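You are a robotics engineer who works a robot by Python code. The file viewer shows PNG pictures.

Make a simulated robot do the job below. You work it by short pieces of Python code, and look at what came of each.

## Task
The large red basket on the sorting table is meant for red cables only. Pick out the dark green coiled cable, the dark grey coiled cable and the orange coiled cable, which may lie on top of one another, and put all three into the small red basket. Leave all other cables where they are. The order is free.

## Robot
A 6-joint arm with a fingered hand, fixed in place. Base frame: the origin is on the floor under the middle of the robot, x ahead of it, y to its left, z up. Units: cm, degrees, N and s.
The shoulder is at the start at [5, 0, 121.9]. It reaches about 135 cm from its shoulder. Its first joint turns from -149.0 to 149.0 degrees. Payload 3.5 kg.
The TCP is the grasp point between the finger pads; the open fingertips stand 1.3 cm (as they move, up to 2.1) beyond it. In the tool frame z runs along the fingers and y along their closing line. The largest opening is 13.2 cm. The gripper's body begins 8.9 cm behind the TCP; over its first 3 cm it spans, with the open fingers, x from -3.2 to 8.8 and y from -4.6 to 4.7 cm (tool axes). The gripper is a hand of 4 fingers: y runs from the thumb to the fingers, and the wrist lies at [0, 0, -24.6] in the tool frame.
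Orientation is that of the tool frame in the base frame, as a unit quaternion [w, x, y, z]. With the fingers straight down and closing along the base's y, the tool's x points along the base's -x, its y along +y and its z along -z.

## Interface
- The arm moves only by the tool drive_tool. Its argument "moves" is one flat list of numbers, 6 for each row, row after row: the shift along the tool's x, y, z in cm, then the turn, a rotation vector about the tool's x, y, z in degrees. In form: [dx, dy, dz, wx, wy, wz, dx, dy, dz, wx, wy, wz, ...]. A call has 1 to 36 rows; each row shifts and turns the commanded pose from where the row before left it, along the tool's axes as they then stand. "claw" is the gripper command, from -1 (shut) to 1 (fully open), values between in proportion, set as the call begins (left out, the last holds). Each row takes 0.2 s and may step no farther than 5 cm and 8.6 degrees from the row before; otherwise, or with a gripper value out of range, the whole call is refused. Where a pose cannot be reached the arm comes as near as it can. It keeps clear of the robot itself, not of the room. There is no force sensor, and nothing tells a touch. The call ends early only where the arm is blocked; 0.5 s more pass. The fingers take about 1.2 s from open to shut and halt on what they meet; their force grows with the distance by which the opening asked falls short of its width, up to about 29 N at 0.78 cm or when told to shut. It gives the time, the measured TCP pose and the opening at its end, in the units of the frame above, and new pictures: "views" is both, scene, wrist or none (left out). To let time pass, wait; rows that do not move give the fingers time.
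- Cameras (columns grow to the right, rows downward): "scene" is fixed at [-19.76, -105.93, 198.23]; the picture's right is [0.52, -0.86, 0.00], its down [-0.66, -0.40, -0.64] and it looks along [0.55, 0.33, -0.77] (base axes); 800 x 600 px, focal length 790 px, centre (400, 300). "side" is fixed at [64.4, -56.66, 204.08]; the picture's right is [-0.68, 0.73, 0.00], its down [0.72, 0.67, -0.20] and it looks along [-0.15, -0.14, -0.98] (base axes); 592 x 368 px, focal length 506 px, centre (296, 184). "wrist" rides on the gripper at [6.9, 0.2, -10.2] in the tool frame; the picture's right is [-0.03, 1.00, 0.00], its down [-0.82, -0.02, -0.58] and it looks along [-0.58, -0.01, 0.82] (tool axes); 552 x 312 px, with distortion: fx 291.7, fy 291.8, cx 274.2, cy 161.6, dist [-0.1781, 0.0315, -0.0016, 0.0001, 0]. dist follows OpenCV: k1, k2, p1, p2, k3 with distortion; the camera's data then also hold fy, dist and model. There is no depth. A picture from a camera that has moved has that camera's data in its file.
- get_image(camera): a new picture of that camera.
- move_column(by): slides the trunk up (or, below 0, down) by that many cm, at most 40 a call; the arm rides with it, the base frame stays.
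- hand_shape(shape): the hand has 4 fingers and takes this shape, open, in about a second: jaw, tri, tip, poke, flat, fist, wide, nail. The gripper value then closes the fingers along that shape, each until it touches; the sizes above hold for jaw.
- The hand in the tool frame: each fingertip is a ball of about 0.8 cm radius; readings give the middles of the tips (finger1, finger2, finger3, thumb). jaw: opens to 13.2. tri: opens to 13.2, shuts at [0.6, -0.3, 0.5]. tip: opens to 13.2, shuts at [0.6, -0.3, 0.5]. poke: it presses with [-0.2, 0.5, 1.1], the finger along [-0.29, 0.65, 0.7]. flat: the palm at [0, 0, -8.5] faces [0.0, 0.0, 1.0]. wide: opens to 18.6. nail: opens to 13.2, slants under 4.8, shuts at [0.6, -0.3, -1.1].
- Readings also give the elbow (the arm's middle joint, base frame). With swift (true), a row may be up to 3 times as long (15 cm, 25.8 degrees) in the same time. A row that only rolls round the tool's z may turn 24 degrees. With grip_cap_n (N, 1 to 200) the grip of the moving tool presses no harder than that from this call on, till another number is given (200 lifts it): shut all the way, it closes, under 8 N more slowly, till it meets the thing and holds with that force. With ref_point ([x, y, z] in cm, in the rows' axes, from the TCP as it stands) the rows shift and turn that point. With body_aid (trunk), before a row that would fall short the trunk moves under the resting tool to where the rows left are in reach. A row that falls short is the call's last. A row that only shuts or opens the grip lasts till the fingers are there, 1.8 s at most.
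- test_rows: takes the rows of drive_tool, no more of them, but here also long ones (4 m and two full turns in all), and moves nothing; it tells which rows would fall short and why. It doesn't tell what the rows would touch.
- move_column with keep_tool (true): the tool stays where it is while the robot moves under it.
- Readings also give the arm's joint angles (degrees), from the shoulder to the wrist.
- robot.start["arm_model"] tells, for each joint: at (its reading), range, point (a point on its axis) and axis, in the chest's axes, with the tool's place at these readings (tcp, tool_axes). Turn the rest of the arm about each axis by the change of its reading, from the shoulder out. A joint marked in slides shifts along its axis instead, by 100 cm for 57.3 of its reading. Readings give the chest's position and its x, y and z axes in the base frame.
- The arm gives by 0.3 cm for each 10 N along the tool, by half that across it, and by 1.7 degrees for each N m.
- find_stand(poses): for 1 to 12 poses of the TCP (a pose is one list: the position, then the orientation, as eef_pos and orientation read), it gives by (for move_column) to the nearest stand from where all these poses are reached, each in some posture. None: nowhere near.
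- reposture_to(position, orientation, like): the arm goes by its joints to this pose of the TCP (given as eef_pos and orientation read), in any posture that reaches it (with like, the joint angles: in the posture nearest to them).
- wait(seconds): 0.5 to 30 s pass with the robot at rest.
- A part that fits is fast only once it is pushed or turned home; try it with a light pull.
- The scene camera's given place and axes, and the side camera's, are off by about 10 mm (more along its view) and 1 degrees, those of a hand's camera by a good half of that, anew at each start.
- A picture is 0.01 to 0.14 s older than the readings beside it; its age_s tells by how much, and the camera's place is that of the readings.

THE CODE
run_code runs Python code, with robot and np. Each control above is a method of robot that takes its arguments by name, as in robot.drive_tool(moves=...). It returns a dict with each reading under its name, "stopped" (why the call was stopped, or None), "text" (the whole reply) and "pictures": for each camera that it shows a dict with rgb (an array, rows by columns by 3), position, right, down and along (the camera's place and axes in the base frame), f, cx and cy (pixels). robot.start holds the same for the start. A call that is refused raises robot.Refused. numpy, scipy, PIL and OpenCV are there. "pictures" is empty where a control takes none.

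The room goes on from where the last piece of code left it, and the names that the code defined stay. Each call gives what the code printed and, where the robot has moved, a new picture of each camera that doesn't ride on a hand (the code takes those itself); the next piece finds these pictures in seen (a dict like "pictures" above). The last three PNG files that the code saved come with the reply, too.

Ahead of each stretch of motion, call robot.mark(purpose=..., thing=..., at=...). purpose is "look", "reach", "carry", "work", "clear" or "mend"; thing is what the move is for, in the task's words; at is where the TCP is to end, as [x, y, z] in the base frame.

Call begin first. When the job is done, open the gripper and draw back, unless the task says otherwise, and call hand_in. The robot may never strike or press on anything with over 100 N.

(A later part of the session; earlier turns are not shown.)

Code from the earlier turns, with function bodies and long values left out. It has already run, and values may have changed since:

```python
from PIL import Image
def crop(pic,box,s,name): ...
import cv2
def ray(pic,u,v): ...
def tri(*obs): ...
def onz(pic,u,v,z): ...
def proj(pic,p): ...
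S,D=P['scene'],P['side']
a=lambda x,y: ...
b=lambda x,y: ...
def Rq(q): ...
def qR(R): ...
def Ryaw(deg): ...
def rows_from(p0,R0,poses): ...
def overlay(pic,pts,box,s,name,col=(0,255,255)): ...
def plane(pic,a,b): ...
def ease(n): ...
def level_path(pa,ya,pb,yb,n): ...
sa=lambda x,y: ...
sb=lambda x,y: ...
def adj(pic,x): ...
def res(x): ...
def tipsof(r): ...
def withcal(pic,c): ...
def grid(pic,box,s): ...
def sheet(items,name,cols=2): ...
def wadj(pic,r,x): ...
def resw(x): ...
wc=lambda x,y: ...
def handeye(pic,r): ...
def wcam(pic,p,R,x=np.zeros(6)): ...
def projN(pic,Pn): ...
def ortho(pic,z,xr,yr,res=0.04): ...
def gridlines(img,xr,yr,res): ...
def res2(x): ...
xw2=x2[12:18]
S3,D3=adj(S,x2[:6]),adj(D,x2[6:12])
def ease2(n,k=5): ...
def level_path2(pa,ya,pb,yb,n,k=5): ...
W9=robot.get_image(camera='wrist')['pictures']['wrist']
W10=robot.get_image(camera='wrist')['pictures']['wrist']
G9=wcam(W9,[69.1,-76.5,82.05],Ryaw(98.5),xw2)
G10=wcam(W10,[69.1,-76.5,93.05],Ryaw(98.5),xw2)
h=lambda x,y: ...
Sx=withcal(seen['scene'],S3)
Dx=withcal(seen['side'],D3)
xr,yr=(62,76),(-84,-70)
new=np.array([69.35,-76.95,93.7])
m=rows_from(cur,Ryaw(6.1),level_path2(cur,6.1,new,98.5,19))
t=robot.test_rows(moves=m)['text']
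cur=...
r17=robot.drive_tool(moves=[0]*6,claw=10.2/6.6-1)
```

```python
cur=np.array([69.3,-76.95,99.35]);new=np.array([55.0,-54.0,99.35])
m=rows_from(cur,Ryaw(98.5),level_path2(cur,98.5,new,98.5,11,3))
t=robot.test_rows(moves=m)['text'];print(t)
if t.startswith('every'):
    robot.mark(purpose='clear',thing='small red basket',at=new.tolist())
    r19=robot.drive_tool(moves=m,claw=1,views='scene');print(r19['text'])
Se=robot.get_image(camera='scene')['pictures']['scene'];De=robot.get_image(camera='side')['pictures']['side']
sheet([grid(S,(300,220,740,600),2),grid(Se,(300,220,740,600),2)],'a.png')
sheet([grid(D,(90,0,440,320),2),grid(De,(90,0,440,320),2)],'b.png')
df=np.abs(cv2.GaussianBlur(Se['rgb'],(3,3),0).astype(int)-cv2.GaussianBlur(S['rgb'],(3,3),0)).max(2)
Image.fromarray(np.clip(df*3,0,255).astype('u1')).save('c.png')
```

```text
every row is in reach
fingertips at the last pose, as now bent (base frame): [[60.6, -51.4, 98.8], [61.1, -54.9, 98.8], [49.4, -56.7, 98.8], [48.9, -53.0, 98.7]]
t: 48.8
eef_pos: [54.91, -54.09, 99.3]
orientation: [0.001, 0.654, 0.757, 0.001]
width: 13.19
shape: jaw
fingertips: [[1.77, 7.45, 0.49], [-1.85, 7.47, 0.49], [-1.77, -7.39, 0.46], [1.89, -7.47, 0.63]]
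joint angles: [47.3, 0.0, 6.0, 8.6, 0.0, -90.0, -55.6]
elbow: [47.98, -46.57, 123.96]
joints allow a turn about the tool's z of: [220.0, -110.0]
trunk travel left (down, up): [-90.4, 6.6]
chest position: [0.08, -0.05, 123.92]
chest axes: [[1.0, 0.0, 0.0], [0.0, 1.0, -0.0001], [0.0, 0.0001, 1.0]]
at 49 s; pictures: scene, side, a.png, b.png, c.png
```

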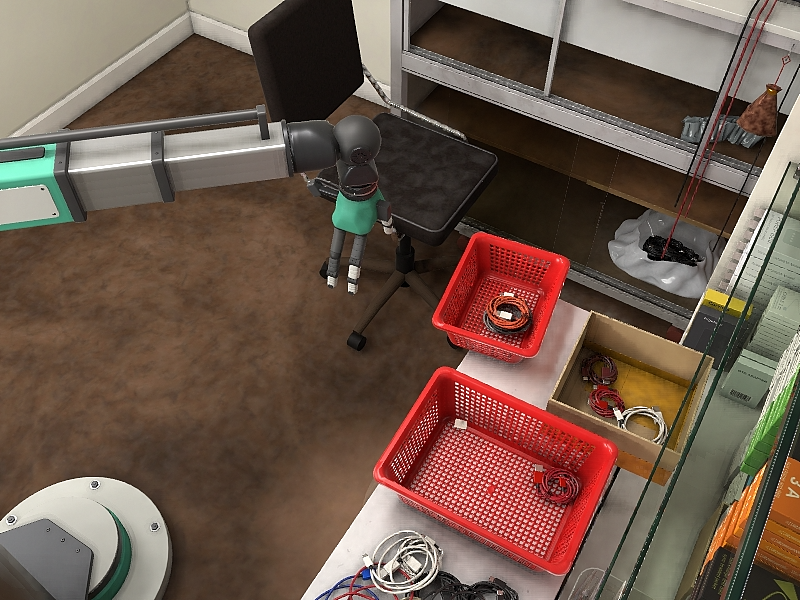

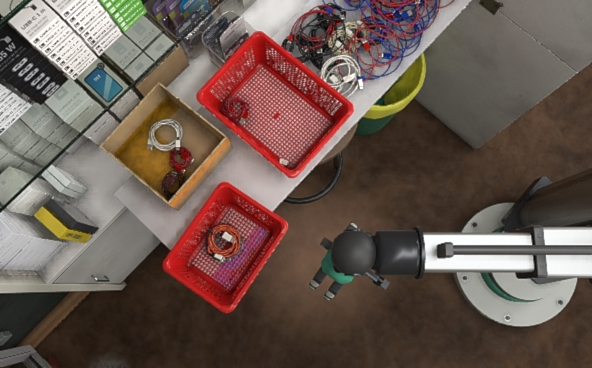

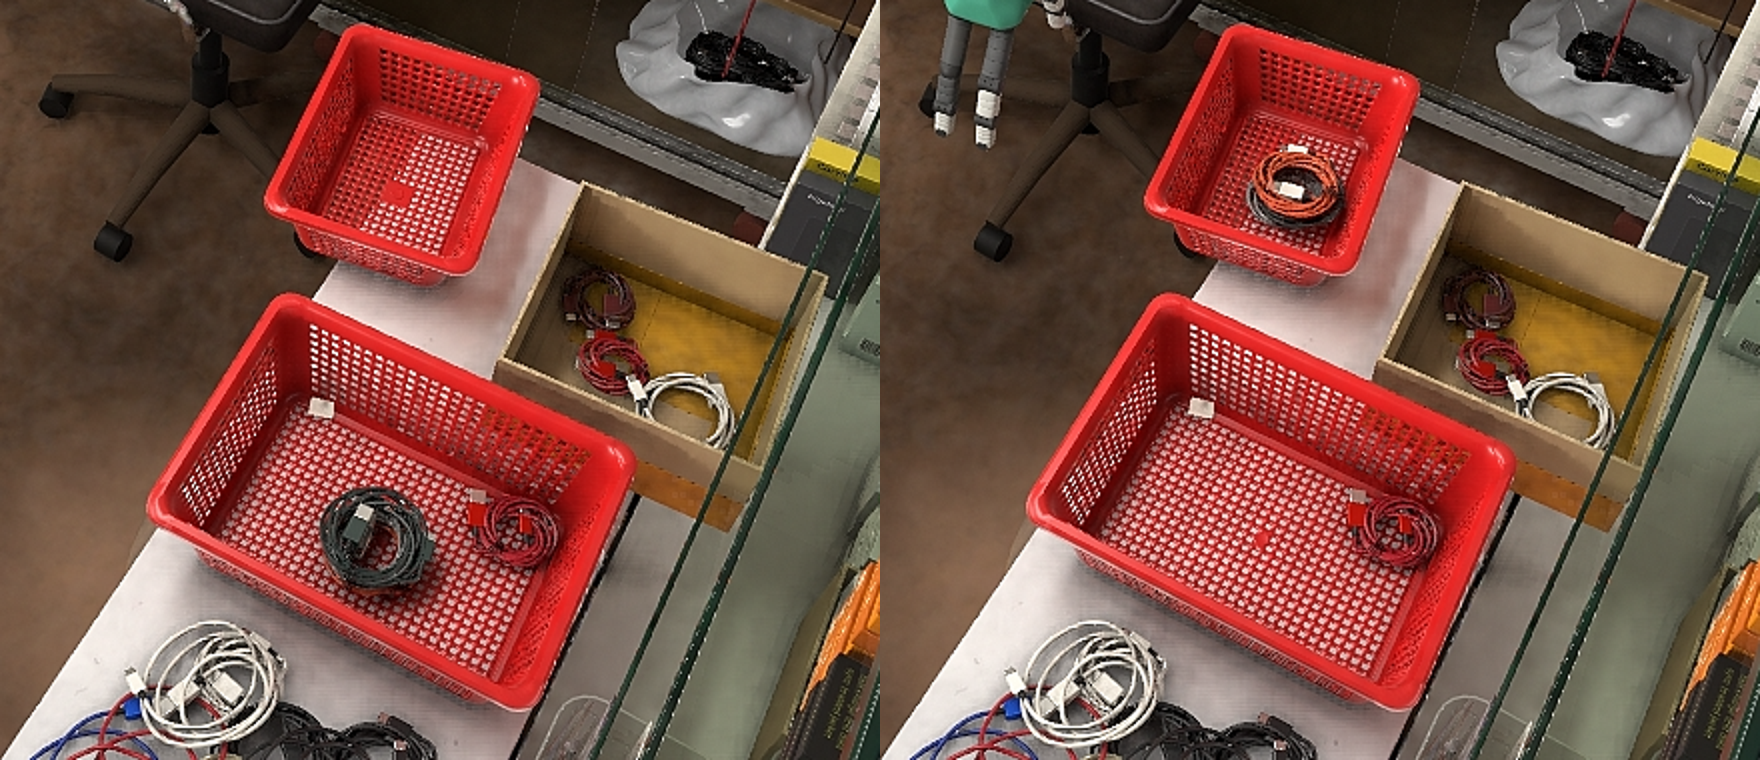

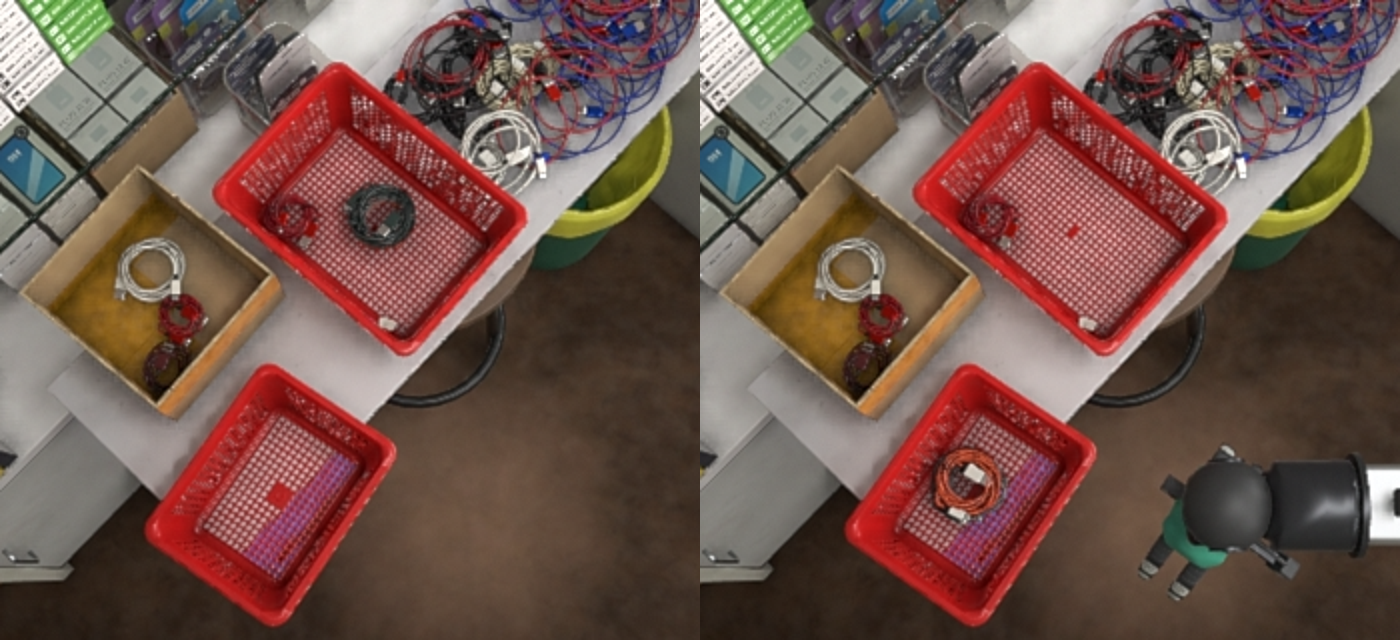

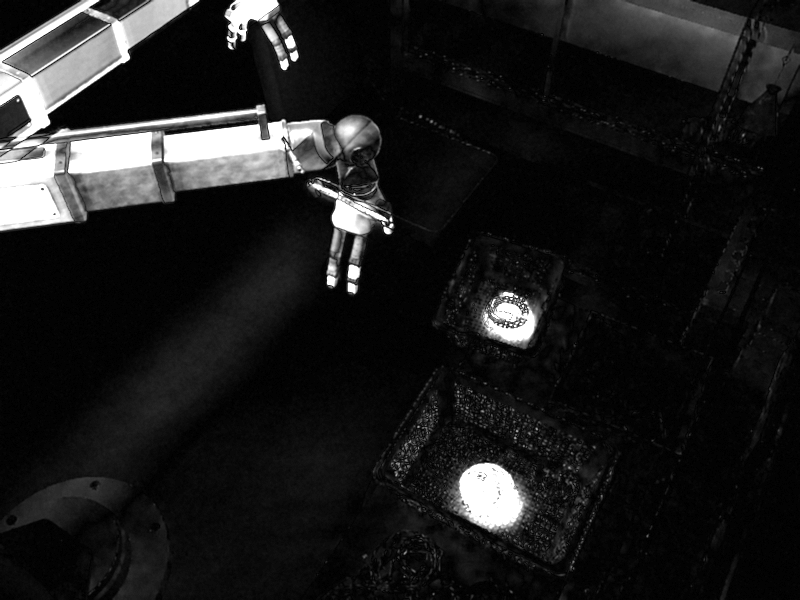

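Request:
hand_in()

```text
Handed in.
```

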